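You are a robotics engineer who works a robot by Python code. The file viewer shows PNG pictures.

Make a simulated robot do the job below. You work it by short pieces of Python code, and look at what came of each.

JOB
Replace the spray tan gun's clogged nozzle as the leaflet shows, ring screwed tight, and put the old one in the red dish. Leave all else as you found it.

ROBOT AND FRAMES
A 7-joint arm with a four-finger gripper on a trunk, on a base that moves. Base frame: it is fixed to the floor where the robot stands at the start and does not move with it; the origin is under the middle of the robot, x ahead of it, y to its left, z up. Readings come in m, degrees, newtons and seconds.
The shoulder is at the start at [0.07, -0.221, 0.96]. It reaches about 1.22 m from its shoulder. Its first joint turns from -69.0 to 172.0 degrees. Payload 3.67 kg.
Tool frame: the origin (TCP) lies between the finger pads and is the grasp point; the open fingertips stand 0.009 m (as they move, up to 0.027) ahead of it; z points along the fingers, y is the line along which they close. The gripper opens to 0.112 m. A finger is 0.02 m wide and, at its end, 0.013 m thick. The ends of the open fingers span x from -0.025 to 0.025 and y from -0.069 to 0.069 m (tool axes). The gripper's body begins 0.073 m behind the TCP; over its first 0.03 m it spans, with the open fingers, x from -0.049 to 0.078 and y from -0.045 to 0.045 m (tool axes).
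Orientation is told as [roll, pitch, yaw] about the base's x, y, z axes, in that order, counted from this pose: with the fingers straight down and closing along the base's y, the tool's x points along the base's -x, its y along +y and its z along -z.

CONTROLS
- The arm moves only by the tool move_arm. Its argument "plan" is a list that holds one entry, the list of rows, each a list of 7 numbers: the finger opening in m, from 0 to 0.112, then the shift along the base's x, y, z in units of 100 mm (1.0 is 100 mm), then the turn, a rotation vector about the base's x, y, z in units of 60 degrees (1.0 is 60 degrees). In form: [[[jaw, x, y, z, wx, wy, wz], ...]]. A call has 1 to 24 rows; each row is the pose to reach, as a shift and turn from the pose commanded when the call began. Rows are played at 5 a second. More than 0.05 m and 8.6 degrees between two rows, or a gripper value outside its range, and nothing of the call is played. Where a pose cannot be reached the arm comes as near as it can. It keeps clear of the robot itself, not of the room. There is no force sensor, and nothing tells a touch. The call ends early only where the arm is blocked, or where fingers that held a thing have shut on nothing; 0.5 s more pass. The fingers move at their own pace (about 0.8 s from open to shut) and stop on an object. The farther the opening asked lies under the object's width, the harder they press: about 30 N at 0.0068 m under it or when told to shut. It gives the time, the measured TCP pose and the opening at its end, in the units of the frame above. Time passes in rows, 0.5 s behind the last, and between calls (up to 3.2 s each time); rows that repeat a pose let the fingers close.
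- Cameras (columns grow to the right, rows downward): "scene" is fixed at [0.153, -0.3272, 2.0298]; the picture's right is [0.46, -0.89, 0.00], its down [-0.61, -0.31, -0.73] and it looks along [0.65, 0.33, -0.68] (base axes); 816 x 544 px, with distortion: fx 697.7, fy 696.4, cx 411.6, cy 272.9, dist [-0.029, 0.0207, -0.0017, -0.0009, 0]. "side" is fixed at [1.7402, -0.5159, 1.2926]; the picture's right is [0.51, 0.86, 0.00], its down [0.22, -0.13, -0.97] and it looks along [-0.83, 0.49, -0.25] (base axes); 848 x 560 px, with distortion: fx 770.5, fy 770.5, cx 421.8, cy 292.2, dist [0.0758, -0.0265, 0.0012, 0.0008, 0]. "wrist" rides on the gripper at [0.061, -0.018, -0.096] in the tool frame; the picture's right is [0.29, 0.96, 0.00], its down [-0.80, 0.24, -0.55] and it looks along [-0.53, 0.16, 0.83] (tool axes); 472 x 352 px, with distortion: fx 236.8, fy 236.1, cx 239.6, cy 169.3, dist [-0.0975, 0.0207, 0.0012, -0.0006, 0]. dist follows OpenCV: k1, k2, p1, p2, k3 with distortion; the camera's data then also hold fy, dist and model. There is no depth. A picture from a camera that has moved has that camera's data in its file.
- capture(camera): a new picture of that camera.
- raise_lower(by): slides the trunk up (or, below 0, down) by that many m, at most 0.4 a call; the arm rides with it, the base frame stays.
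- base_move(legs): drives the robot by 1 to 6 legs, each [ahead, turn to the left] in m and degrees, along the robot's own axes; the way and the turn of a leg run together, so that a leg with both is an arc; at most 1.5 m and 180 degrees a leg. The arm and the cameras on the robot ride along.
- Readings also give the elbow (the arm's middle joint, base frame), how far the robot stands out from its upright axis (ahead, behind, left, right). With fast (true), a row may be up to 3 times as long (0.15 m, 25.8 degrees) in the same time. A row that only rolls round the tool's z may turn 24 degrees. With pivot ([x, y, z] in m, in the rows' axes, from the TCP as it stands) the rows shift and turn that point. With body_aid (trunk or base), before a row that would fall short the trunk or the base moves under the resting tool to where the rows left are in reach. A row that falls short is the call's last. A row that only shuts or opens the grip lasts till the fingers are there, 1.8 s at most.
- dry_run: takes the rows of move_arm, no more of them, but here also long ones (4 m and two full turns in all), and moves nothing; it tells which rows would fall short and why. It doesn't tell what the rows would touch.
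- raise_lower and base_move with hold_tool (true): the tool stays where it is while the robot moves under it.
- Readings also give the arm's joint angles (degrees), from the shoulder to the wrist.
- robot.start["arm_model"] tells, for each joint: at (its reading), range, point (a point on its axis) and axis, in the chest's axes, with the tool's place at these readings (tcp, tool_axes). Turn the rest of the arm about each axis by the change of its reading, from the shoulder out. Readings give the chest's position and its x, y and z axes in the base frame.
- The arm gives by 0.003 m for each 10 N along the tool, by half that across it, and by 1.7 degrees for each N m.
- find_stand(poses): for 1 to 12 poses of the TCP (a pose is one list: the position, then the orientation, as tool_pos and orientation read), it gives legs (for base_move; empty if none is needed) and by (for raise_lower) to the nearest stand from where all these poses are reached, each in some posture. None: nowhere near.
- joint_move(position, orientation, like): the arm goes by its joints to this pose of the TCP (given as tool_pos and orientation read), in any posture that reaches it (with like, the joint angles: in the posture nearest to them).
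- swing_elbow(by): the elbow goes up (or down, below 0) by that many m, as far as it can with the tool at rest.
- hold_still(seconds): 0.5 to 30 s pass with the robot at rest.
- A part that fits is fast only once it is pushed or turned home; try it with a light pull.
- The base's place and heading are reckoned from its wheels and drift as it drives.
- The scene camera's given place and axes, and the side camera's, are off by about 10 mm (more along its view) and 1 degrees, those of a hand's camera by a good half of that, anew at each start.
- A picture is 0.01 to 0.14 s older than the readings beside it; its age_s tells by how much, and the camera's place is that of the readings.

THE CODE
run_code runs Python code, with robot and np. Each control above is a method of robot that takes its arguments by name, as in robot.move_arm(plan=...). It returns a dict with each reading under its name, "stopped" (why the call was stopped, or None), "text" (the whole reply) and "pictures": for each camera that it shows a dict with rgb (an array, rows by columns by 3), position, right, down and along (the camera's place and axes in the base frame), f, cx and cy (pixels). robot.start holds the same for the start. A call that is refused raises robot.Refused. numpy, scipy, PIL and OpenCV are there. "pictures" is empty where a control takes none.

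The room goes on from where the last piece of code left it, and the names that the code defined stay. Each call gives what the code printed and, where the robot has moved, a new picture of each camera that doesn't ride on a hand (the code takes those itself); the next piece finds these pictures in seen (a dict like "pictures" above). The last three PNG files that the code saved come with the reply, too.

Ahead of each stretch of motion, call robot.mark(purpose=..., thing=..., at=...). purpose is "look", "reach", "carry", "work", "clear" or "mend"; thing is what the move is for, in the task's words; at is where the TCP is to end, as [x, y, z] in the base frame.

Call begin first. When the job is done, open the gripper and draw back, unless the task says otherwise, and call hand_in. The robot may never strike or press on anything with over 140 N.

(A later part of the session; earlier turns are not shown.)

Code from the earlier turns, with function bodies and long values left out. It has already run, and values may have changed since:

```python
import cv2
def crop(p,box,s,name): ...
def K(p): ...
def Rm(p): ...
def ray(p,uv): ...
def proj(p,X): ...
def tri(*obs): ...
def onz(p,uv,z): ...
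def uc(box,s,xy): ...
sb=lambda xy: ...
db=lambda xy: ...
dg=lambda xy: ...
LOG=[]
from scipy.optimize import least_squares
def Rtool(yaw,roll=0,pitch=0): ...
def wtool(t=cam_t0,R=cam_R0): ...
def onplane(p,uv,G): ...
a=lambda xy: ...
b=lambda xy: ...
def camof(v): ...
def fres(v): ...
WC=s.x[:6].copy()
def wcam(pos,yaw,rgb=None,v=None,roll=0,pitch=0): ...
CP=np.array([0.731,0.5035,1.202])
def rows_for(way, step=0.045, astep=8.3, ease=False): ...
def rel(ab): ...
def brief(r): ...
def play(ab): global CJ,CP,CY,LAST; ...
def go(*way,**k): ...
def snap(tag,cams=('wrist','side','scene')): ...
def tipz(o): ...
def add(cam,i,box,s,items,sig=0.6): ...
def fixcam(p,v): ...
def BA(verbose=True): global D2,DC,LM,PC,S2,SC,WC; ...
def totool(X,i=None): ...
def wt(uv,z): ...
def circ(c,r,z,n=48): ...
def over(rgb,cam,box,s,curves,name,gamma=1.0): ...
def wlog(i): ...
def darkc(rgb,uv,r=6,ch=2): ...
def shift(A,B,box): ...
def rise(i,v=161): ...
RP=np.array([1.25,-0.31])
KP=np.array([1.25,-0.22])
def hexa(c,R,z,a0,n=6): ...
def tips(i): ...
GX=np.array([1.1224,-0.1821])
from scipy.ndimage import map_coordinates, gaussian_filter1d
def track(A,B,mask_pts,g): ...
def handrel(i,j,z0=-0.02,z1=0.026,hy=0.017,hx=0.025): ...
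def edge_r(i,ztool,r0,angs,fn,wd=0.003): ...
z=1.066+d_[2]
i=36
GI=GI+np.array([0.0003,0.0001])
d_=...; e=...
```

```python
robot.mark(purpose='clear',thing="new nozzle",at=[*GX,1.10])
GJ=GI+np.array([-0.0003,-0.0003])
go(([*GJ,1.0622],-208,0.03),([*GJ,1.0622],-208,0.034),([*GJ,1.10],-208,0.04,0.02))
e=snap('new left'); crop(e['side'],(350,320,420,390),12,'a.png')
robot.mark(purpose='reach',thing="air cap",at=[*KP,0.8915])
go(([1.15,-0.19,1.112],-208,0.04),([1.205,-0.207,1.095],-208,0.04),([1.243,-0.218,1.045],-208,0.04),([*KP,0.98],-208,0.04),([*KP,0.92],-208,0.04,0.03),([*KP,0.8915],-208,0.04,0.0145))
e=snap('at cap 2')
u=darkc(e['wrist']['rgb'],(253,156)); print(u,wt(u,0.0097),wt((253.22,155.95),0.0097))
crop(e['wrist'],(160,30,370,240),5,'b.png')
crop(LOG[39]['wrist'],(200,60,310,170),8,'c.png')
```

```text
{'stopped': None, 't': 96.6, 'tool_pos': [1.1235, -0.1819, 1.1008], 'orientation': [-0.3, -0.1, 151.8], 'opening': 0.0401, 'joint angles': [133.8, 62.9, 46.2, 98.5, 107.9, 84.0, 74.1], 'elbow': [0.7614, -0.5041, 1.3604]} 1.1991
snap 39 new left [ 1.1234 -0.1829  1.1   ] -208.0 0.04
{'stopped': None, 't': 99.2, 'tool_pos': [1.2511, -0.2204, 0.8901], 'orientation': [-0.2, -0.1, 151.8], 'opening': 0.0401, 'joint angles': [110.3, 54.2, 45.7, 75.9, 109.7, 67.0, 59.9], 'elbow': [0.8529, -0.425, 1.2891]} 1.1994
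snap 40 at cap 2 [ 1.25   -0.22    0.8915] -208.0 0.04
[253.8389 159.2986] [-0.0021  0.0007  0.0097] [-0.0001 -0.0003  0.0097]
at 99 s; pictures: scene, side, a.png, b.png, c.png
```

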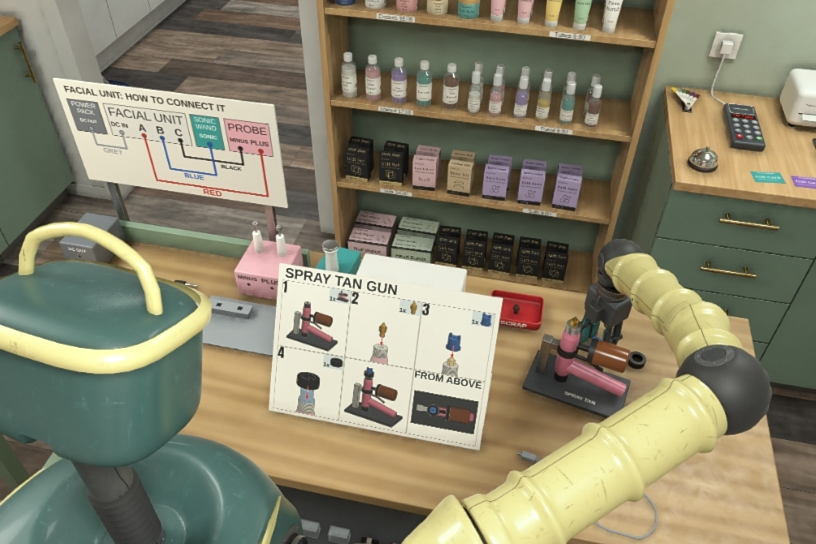

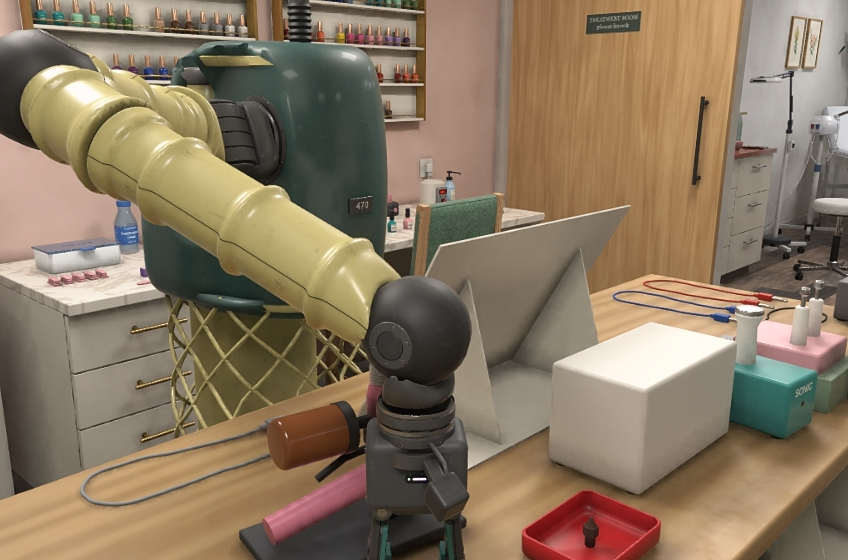

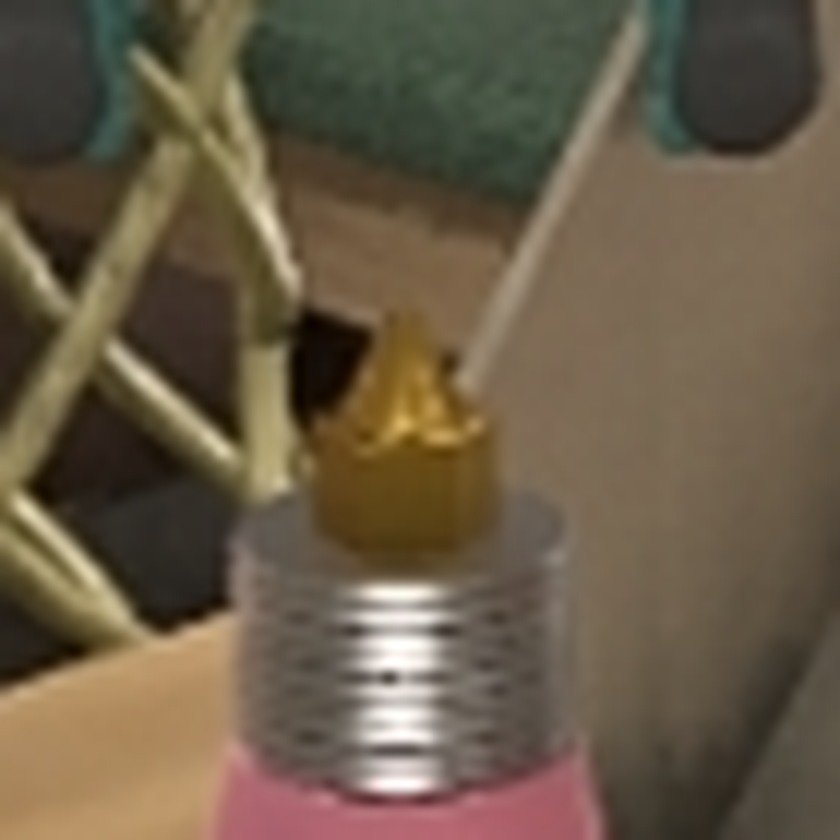

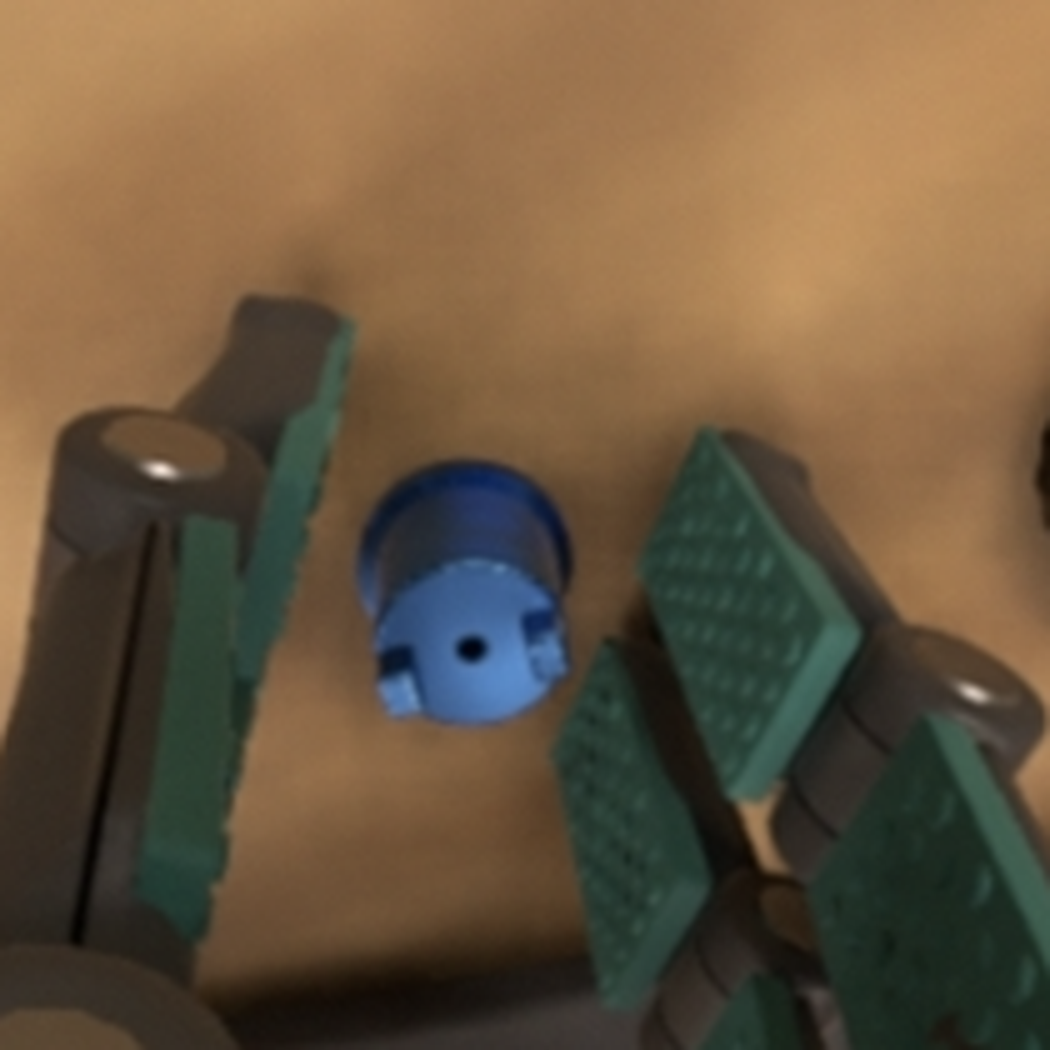

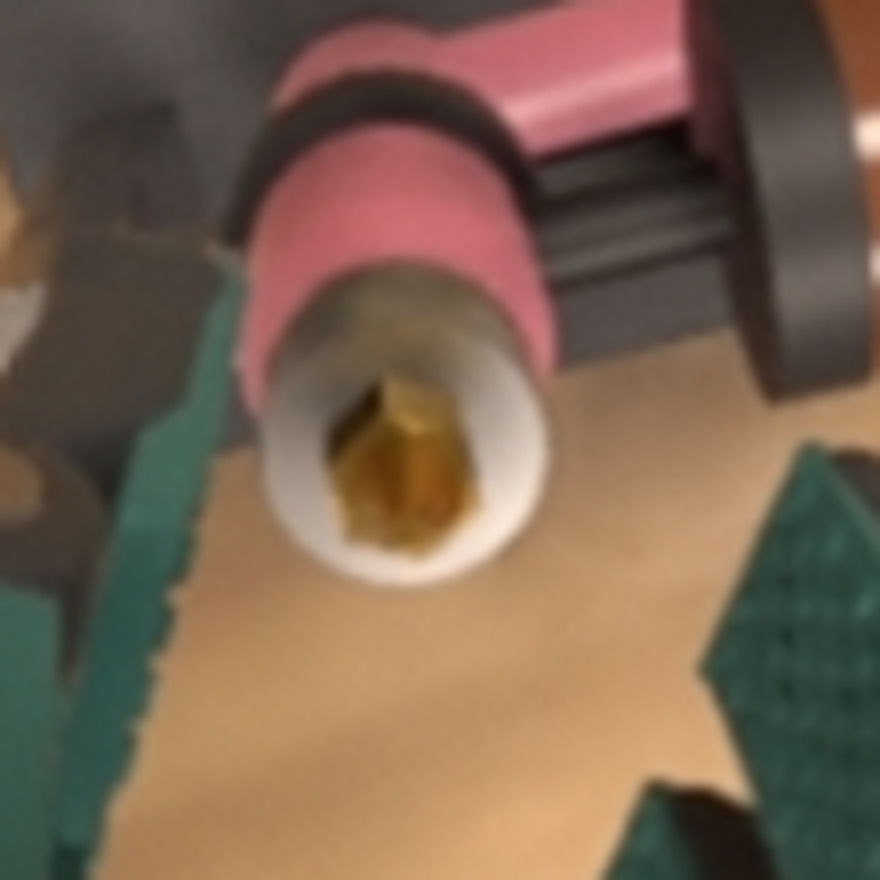

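```python
d_=handrel(22,40,-0.14,-0.08,0.04,0.028)
for z in (0.0097,0.009,0.008): print(z,wt(u,z))
```

```text
side [1.19 2.94] 4.0 scene [ 0.16 -0.21] 3.3 -> [ 2.3  -0.13 -1.53] 0.08 tool [ 2.09 -0.96  1.53]
0.0097 [-0.0021  0.0007  0.0097]
0.009 [-0.0017  0.0006  0.009 ]
0.008 [-0.0011  0.0003  0.008 ]
at 99 s; pictures: none, as the robot has not moved
```

```python
K2=KP+np.array([-0.0015,0.0001])
go(([*K2,0.893],-208,0.028),([*K2,0.893],-208,0.0125))
e=snap('cap gripped 2'); crop(e['wrist'],(160,30,370,240),4,'a.png')
if 0.018<LAST['opening']<0.0215:
    GC=np.array([1.1231,-0.1825])
    robot.mark(purpose='carry',thing="air cap",at=[*GC,1.0645])
    go(([*K2,0.92],-208,0.0125,0.014),([*K2,1.0],-208,0.0125),([1.24,-0.217,1.06],-208,0.0125),([1.20,-0.205,1.105],-208,0.0125),([1.145,-0.189,1.118],-208,0.0125),([*GC,1.108],-208,0.0125),([*GC,1.089],-208,0.0125,0.0065))
    e=snap('cap over')
    for i in (20,21): handrel(i,42,hy=0.022)
    crop(e['side'],(340,300,430,390),12,'b.png')
    crop(e['wrist'],(200,60,310,190),8,'c.png')
```

```text
{'stopped': None, 't': 100.1, 'tool_pos': [1.2493, -0.218, 0.892], 'orientation': [0.1, 0.1, 151.9], 'opening': 0.0196, 'joint angles': [110.7, 54.2, 45.5, 76.5, 109.2, 67.1, 60.5], 'elbow': [0.8514, -0.4253, 1.2921]} 1.1994
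snap 41 cap gripped 2 [ 1.2485 -0.2199  0.893 ] -208.0 0.0125
{'stopped': None, 't': 103.3, 'tool_pos': [1.1234, -0.1812, 1.0895], 'orientation': [0.1, 0.1, 151.9], 'opening': 0.0192, 'joint angles': [133.2, 62.7, 45.5, 98.7, 107.3, 83.0, 74.3], 'elbow': [0.7644, -0.4994, 1.3588]} 1.199
snap 42 cap over [ 1.1231 -0.1825  1.089 ] -208.0 0.0125
side [  0.33 -21.46] 18.1 scene [ 2.27 -8.8 ] 6.3 -> [ 1.31 -0.06 22.25] 0.14 tool [  1.18  -0.56 -22.25]
side [-0.14 24.48] 14.4 scene [-1.62  8.52] 8.2 -> [  1.72  -1.02 -23.73] 0.24 tool [ 2.    0.09 23.73]
at 103 s; pictures: scene, side, a.png, b.png, c.png
```

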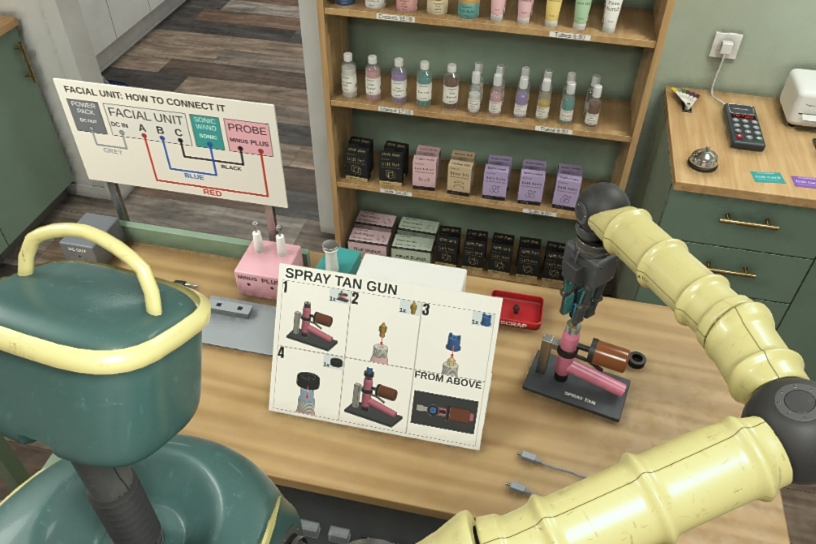

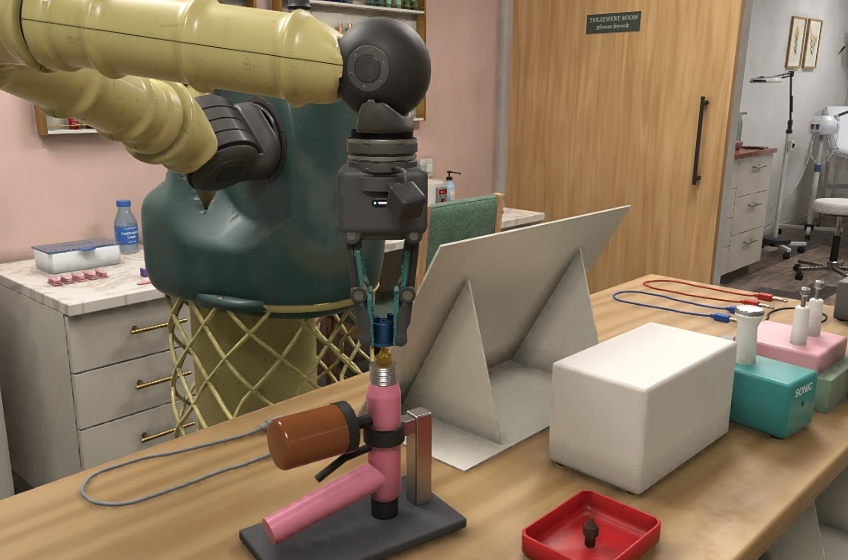

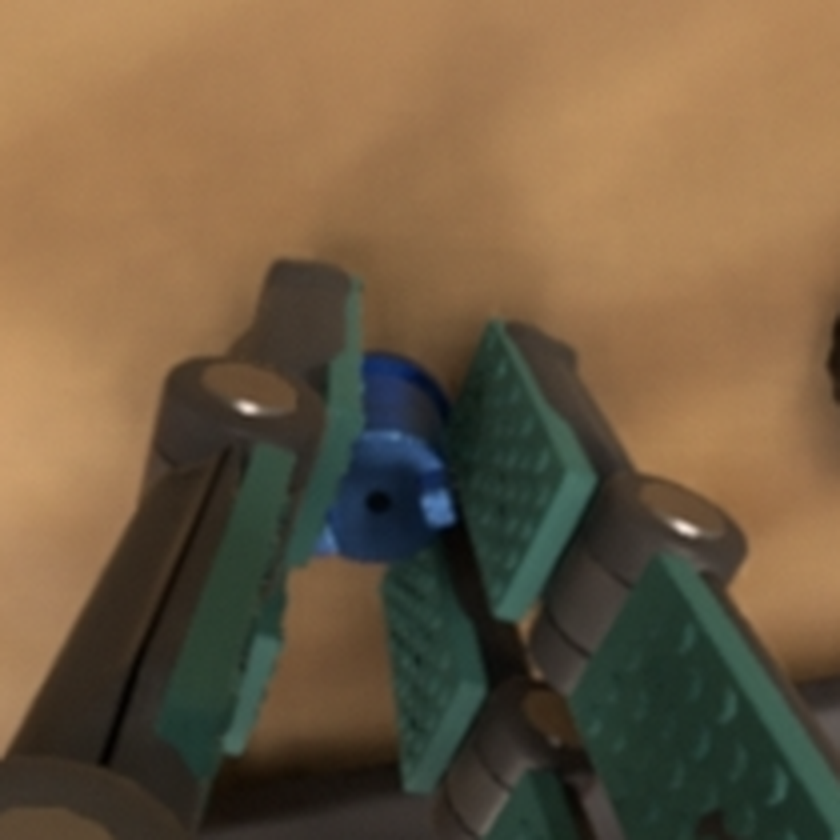

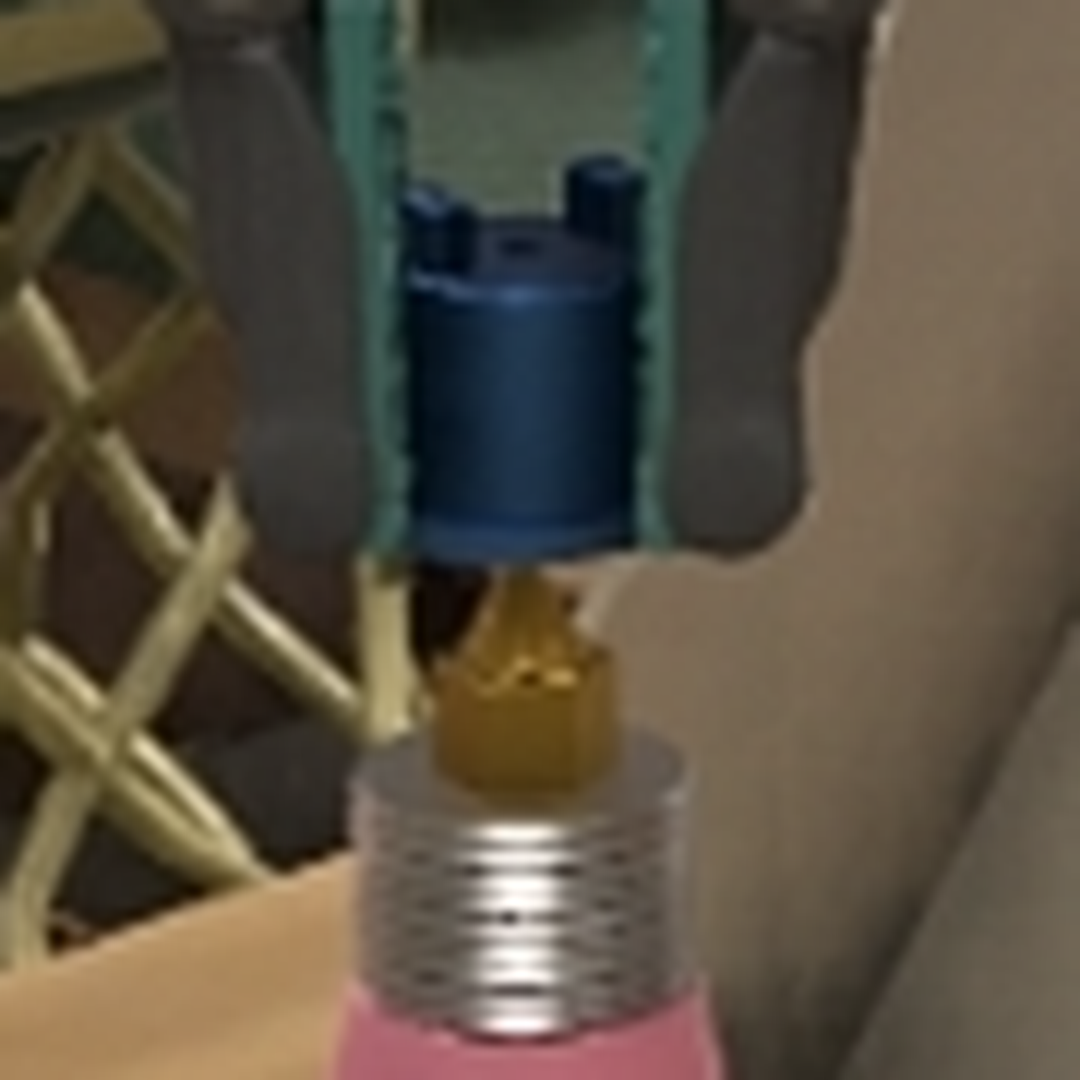

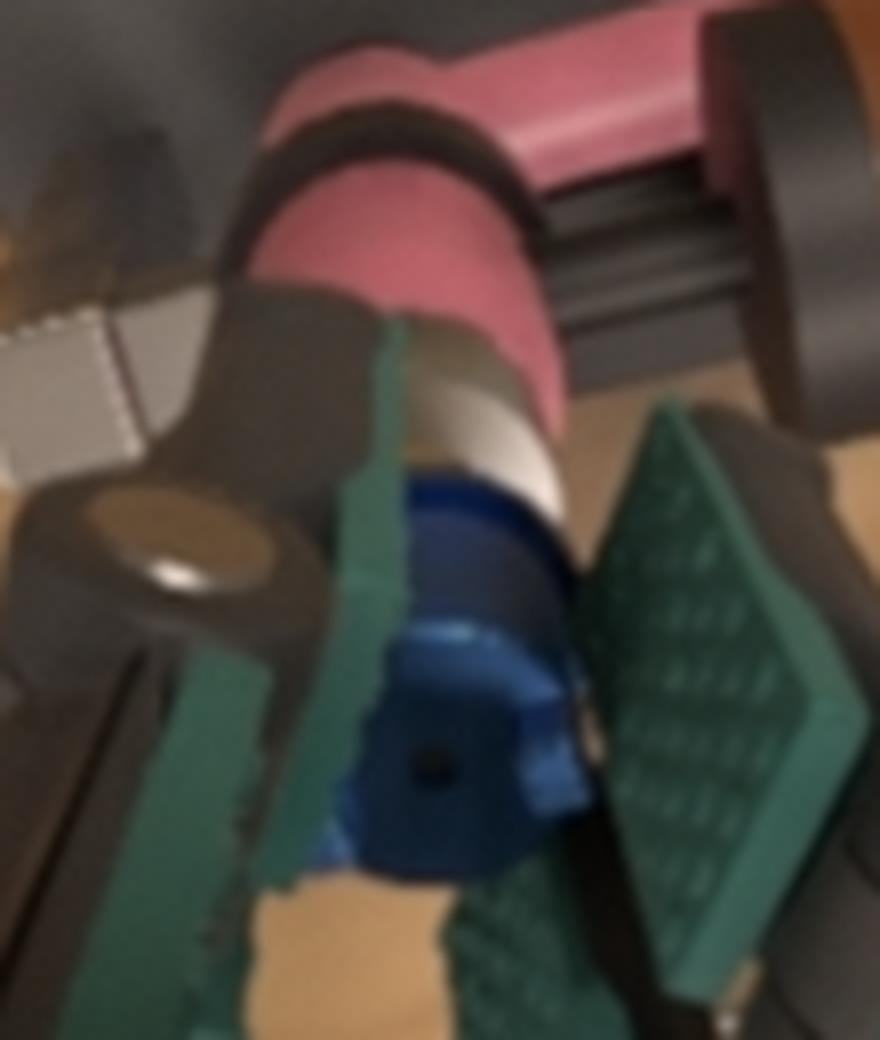

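```python
def gunrel(i,z): print(i,round(z,4),'clamp',edge_r(i,z-0.9735,0.0168,[-50,-35,-20,0,20],lambda a:a[:,:,0]),'threadbot',edge_r(i,z-1.017,0.0138,[0,20,28],lambda a:a[:,:,0]-a[:,:,1]))
d20=handrel(25,20,-0.14,-0.08,0.04,0.028); d42=handrel(25,42,-0.14,-0.08,0.04,0.028)
gunrel(25,1.0628);gunrel(38,1.0623);gunrel(20,1.0628+d20[2]);gunrel(42,1.0628+d42[2])
for i in (20,22,41): print(i,darkc(LOG[i]['wrist']['rgb'],(254,155.5),5))
```

```text
side [ 0.18 -3.77] 3.4 scene [ 0.05 -1.39] 3.8 -> [-0.42  0.39  3.47] 0.03 tool [-0.56 -0.14 -3.47]
side [  1.26 -28.88] 6.7 scene [  1.69 -11.31] 5.9 -> [-0.8   1.85 26.79] 0.1 tool [ -1.58  -1.25 -26.79]
25 1.0628 clamp [17.35 17.5  17.7  17.45 17.6 ] threadbot [15.5  13.5  13.55]
38 1.0623 clamp [16.9  17.1  17.25 17.45 17.5 ] threadbot [16.35 13.55 13.5 ]
20 1.0663 clamp [18.15 18.35 18.35 18.25 18.15] threadbot [14.55 14.3  14.05]
42 1.0896 clamp [16.8  16.75 16.75 16.75 16.6 ] threadbot [12.75 12.95 12.75]
20 [253.2372 155.9439]
22 [253.6105 156.0175]
41 [254.3219 155.0837]
at 103 s; pictures: none, as the robot has not moved
```

```python
GC=GC+np.array([-0.0006,0.0003])
robot.mark(purpose='carry',thing="air cap",at=[*GC,1.064])
go(([*GC,1.08],-208,0.0125,0.0045),([*GC,1.071],-208,0.0125,0.003))
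e=snap('cap half'); d_=handrel(20,43,hy=0.022); crop(e['side'],(340,310,430,400),9,'a.png')
if d_[2]<0.0075:
    go(([*GC,1.0635],-208,0.0125,0.0026))
    e=snap('cap home'); d_=handrel(20,44,hy=0.022); crop(e['side'],(340,310,430,400),9,'b.png'); crop(LOG[20]['side'],(340,310,430,400),9,'c.png')
```

```text
{'stopped': None, 't': 105.0, 'tool_pos': [1.1237, -0.1822, 1.0723], 'orientation': [0.1, 0.1, 151.9], 'opening': 0.0192, 'joint angles': [132.3, 62.9, 45.0, 99.3, 106.6, 81.6, 74.6], 'elbow': [0.7692, -0.5015, 1.3552]} 1.199
snap 43 cap half [ 1.1225 -0.1822  1.071 ] -208.0 0.0125
side [ 0.13 -5.29] 6.7 scene [ 0.37 -2.2 ] 4.4 -> [0.15 0.19 5.5 ] 0.11 tool [ 0.05 -0.24 -5.5 ]
{'stopped': None, 't': 105.9, 'tool_pos': [1.1217, -0.1821, 1.0663], 'orientation': [0.1, 0.2, 151.9], 'opening': 0.0192, 'joint angles': [131.9, 63.0, 44.8, 99.4, 106.4, 81.0, 74.7], 'elbow': [0.7706, -0.5012, 1.3527]} 1.1991
snap 44 cap home [ 1.1225 -0.1822  1.0635] -208.0 0.0125
side [0.22 0.19] 3.4 scene [-0.3   0.03] 3.3 -> [-0.19  0.37 -0.26] 0.06 tool [-0.34 -0.24  0.26]
at 106 s; pictures: scene, side, a.png, b.png, c.png
```

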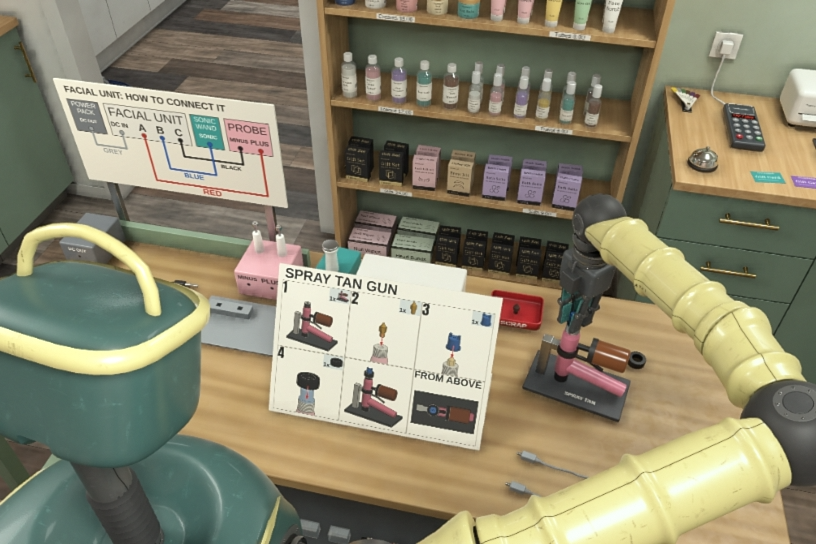

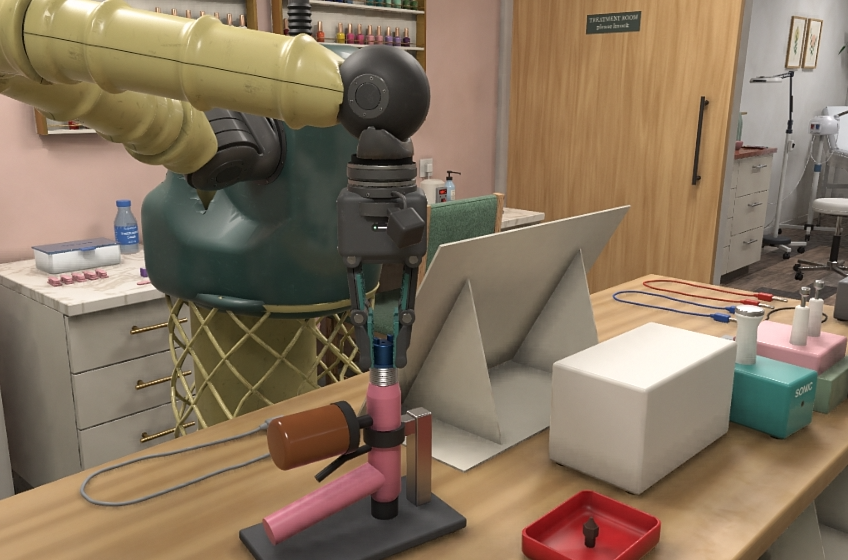

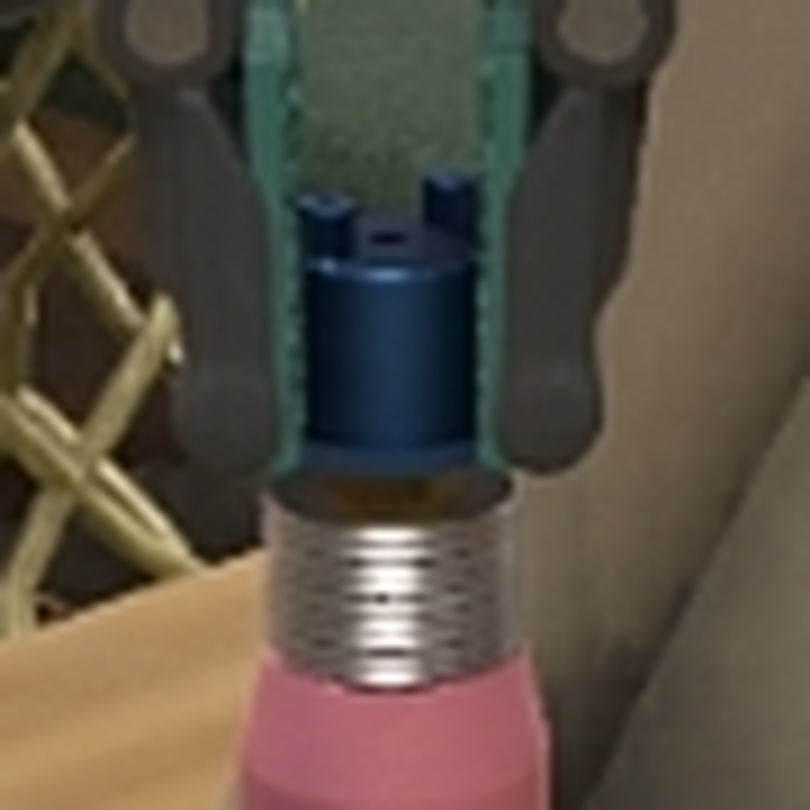

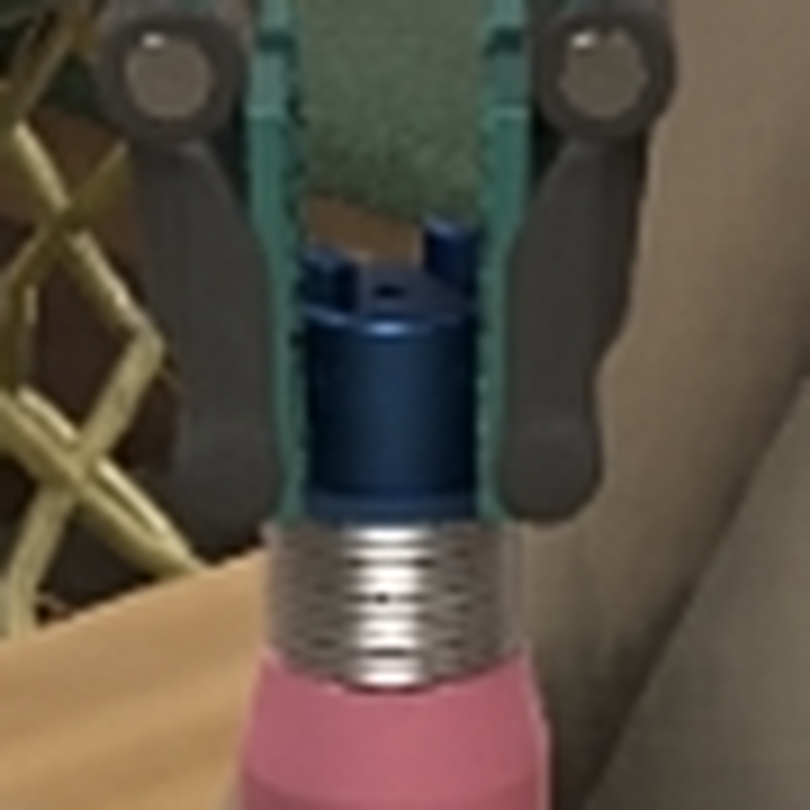

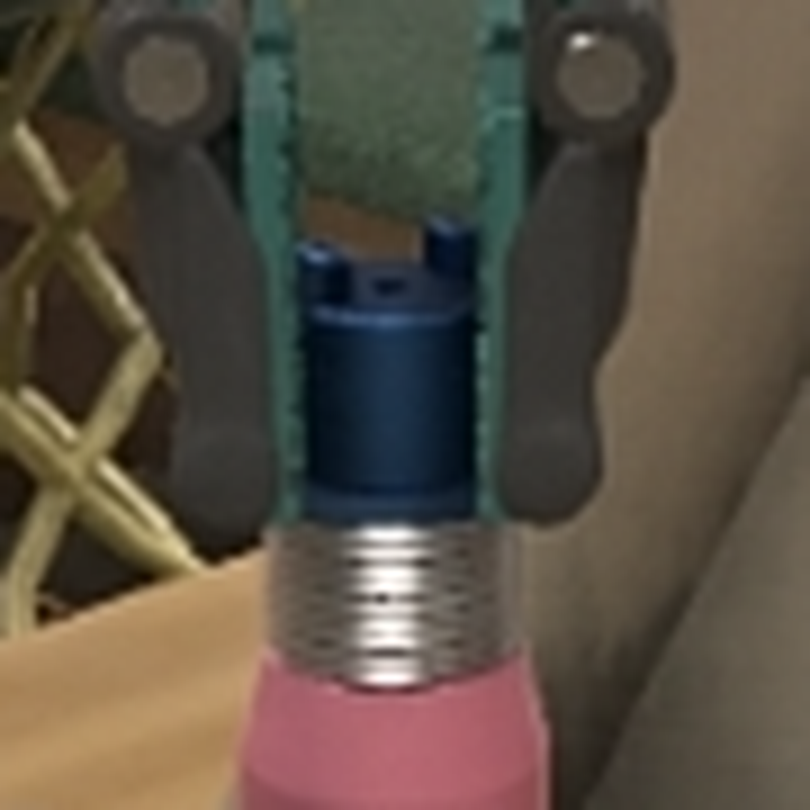

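```python
robot.mark(purpose='clear',thing="air cap",at=[*GC,1.108])
go(([*GC,1.0652],-208,0.04),([*GC,1.0652],-208,0.044),([*GC,1.108],-208,0.054,0.022))
e=snap('cap left 2'); crop(e['side'],(340,310,430,400),9,'a.png')
robot.mark(purpose='reach',thing="ring",at=[*RP,0.8895])
R2=RP+np.array([-0.001,0.0005])
go(([1.155,-0.215,1.118],-192,0.054),([1.205,-0.262,1.10],-168,0.054),([1.24,-0.298,1.05],-144,0.054),([*R2,0.99],-120,0.054),([*R2,0.925],-100,0.054,0.03),([*R2,0.891],-100,0.054,0.012))
e=snap('at ring 2')
c=CP; cv=[circ(c,0.0187,0.875),circ(c,0.0113,0.875),circ(c,0.0187,0.860)]
over(e['wrist']['rgb'],wlog(46),(200,90,310,200),9,cv,'b.png',0.7)
c=LOG[17]['cmd'][0]; cv=[circ(c,0.0187,0.888-0.0152),circ(c,0.0113,0.888-0.0152),circ(c,0.0187,0.888-0.0302)]
over(LOG[17]['wrist']['rgb'],wlog(17),(200,90,310,200),9,cv,'c.png',0.7)
```

```text
{'stopped': None, 't': 107.4, 'tool_pos': [1.1214, -0.1818, 1.1086], 'orientation': [0.0, 0.1, 151.9], 'opening': 0.0546, 'joint angles': [134.7, 62.5, 45.6, 98.5, 108.3, 84.3, 74.2], 'elbow': [0.7637, -0.5002, 1.367]} 1.199
snap 45 cap left 2 [ 1.1225 -0.1822  1.108 ] -208.0 0.054
{'stopped': None, 't': 111.1, 'tool_pos': [1.2505, -0.3088, 0.8904], 'orientation': [0.0, 0.3, -100.0], 'opening': 0.0546, 'joint angles': [108.2, 60.8, 50.3, 73.3, 106.2, 70.1, -54.9], 'elbow': [0.8216, -0.47, 1.266]} 1.1995
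snap 46 at ring 2 [ 1.249  -0.3095  0.891 ] -100.0 0.054
at 111 s; pictures: scene, side, a.png, b.png, c.png
```

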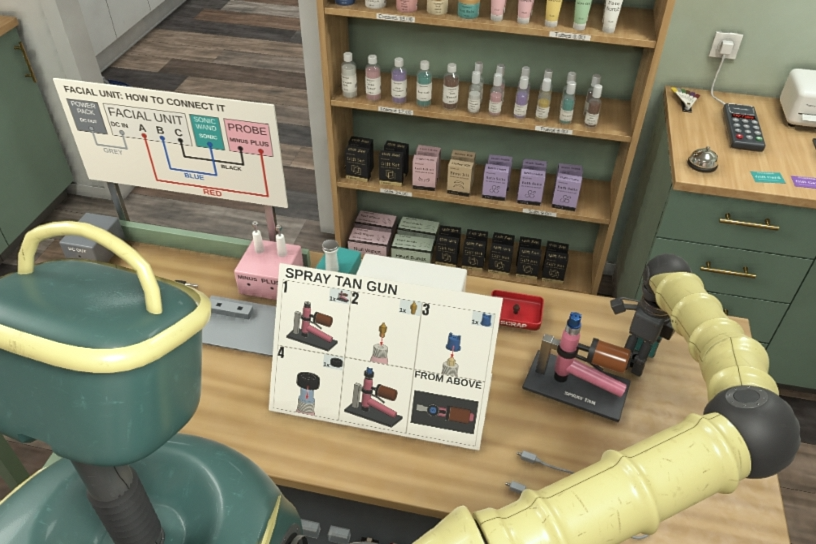

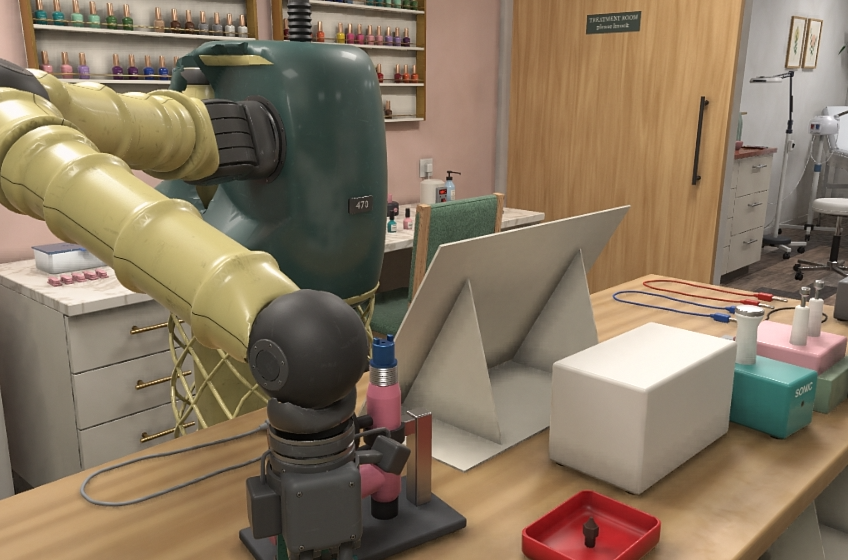

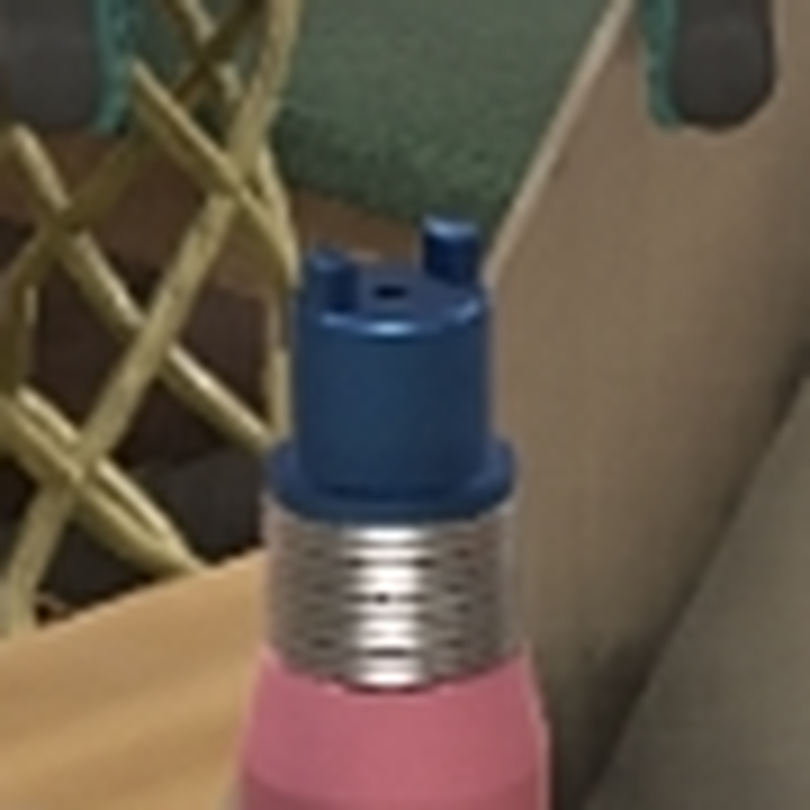

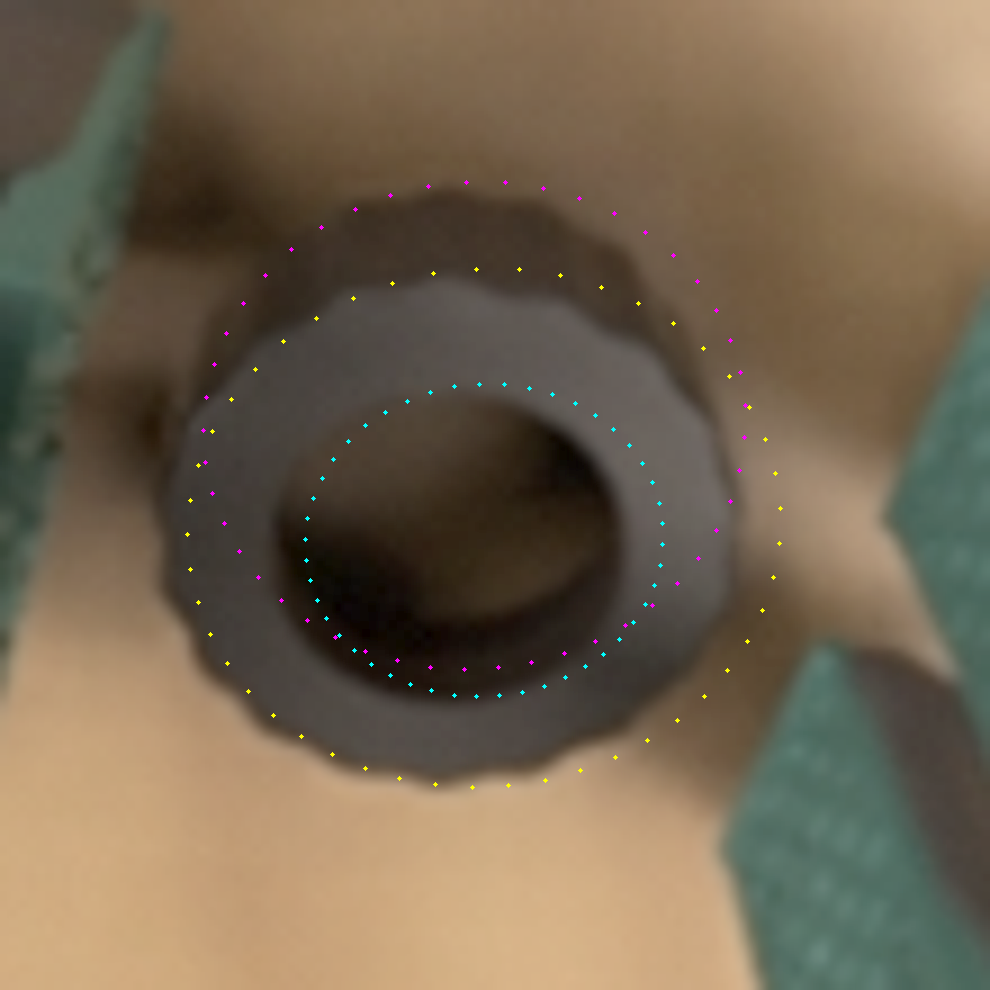

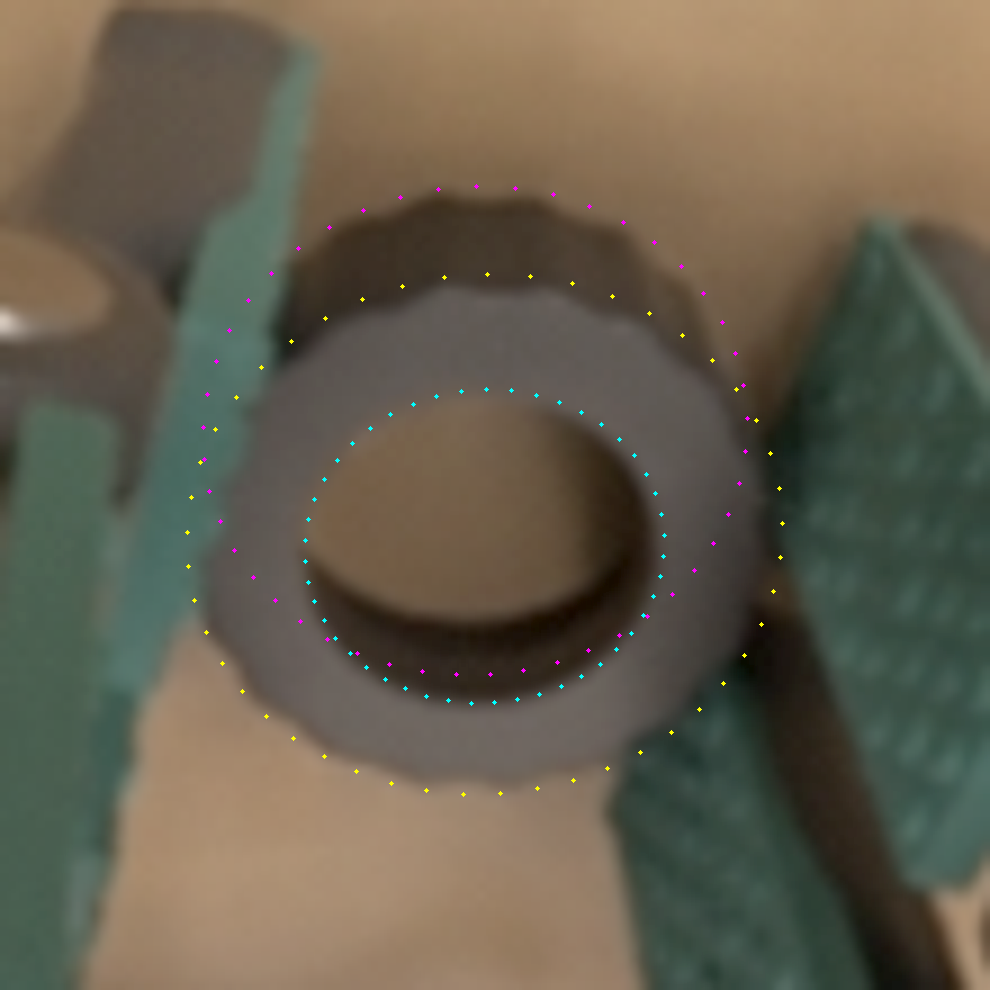

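```python
R3=R2+np.array([-0.0018,-0.0001])
go(([*R3,0.8905],-100,0.044),([*R3,0.8905],-100,0.026))
e=snap('ring gripped 2')
if 0.034<LAST['opening']<0.038:
    GR=np.array([1.1229,-0.1826])
    robot.mark(purpose='carry',thing="ring",at=[*GR,1.063])
    go(([*R3,0.92],-100,0.026,0.015),([*R3,1.0],-84,0.026),([1.238,-0.297,1.06],-68,0.026),([1.20,-0.258,1.11],-52,0.026),([1.145,-0.203,1.128],-36,0.026),([*GR,1.118],-28,0.026),([*GR,1.098],-28,0.026,0.007))
    e=snap('ring over')
    for i in (8,12): handrel(i,48,hy=0.031)
    crop(e['side'],(340,300,430,390),12,'b.png')
    crop(e['wrist'],(200,60,310,190),8,'c.png')
```

```text
{'stopped': None, 't': 111.7, 'tool_pos': [1.2482, -0.3087, 0.8894], 'orientation': [0.4, -0.1, -100.0], 'opening': 0.0365, 'joint angles': [108.5, 61.1, 50.1, 74.1, 105.5, 70.0, -54.2], 'elbow': [0.822, -0.4743, 1.2657]} 1.1995
snap 47 ring gripped 2 [ 1.2472 -0.3096  0.8905] -100.0 0.026
{'stopped': None, 't': 114.9, 'tool_pos': [1.125, -0.1824, 1.0992], 'orientation': [0.4, 0.0, -27.9], 'opening': 0.0365, 'joint angles': [125.5, 65.7, 57.5, 98.5, 103.8, 88.3, -104.9], 'elbow': [0.7698, -0.5095, 1.3245]} 1.1997
snap 48 ring over [ 1.1229 -0.1826  1.098 ] -28.0 0.026
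side [  0.12 -38.15] 26.1 scene [  4.36 -14.66] 19.1 -> [ 1.21 -0.67 38.91] 0.42 tool [ -1.38  -0.02 -38.91]
side [  0.24 -32.56] 25.8 scene [  4.18 -13.48] 17.6 -> [ 2.86 -1.   33.84] 0.01 tool [ -2.99   0.45 -33.84]
at 115 s; pictures: scene, side, b.png, c.png
```

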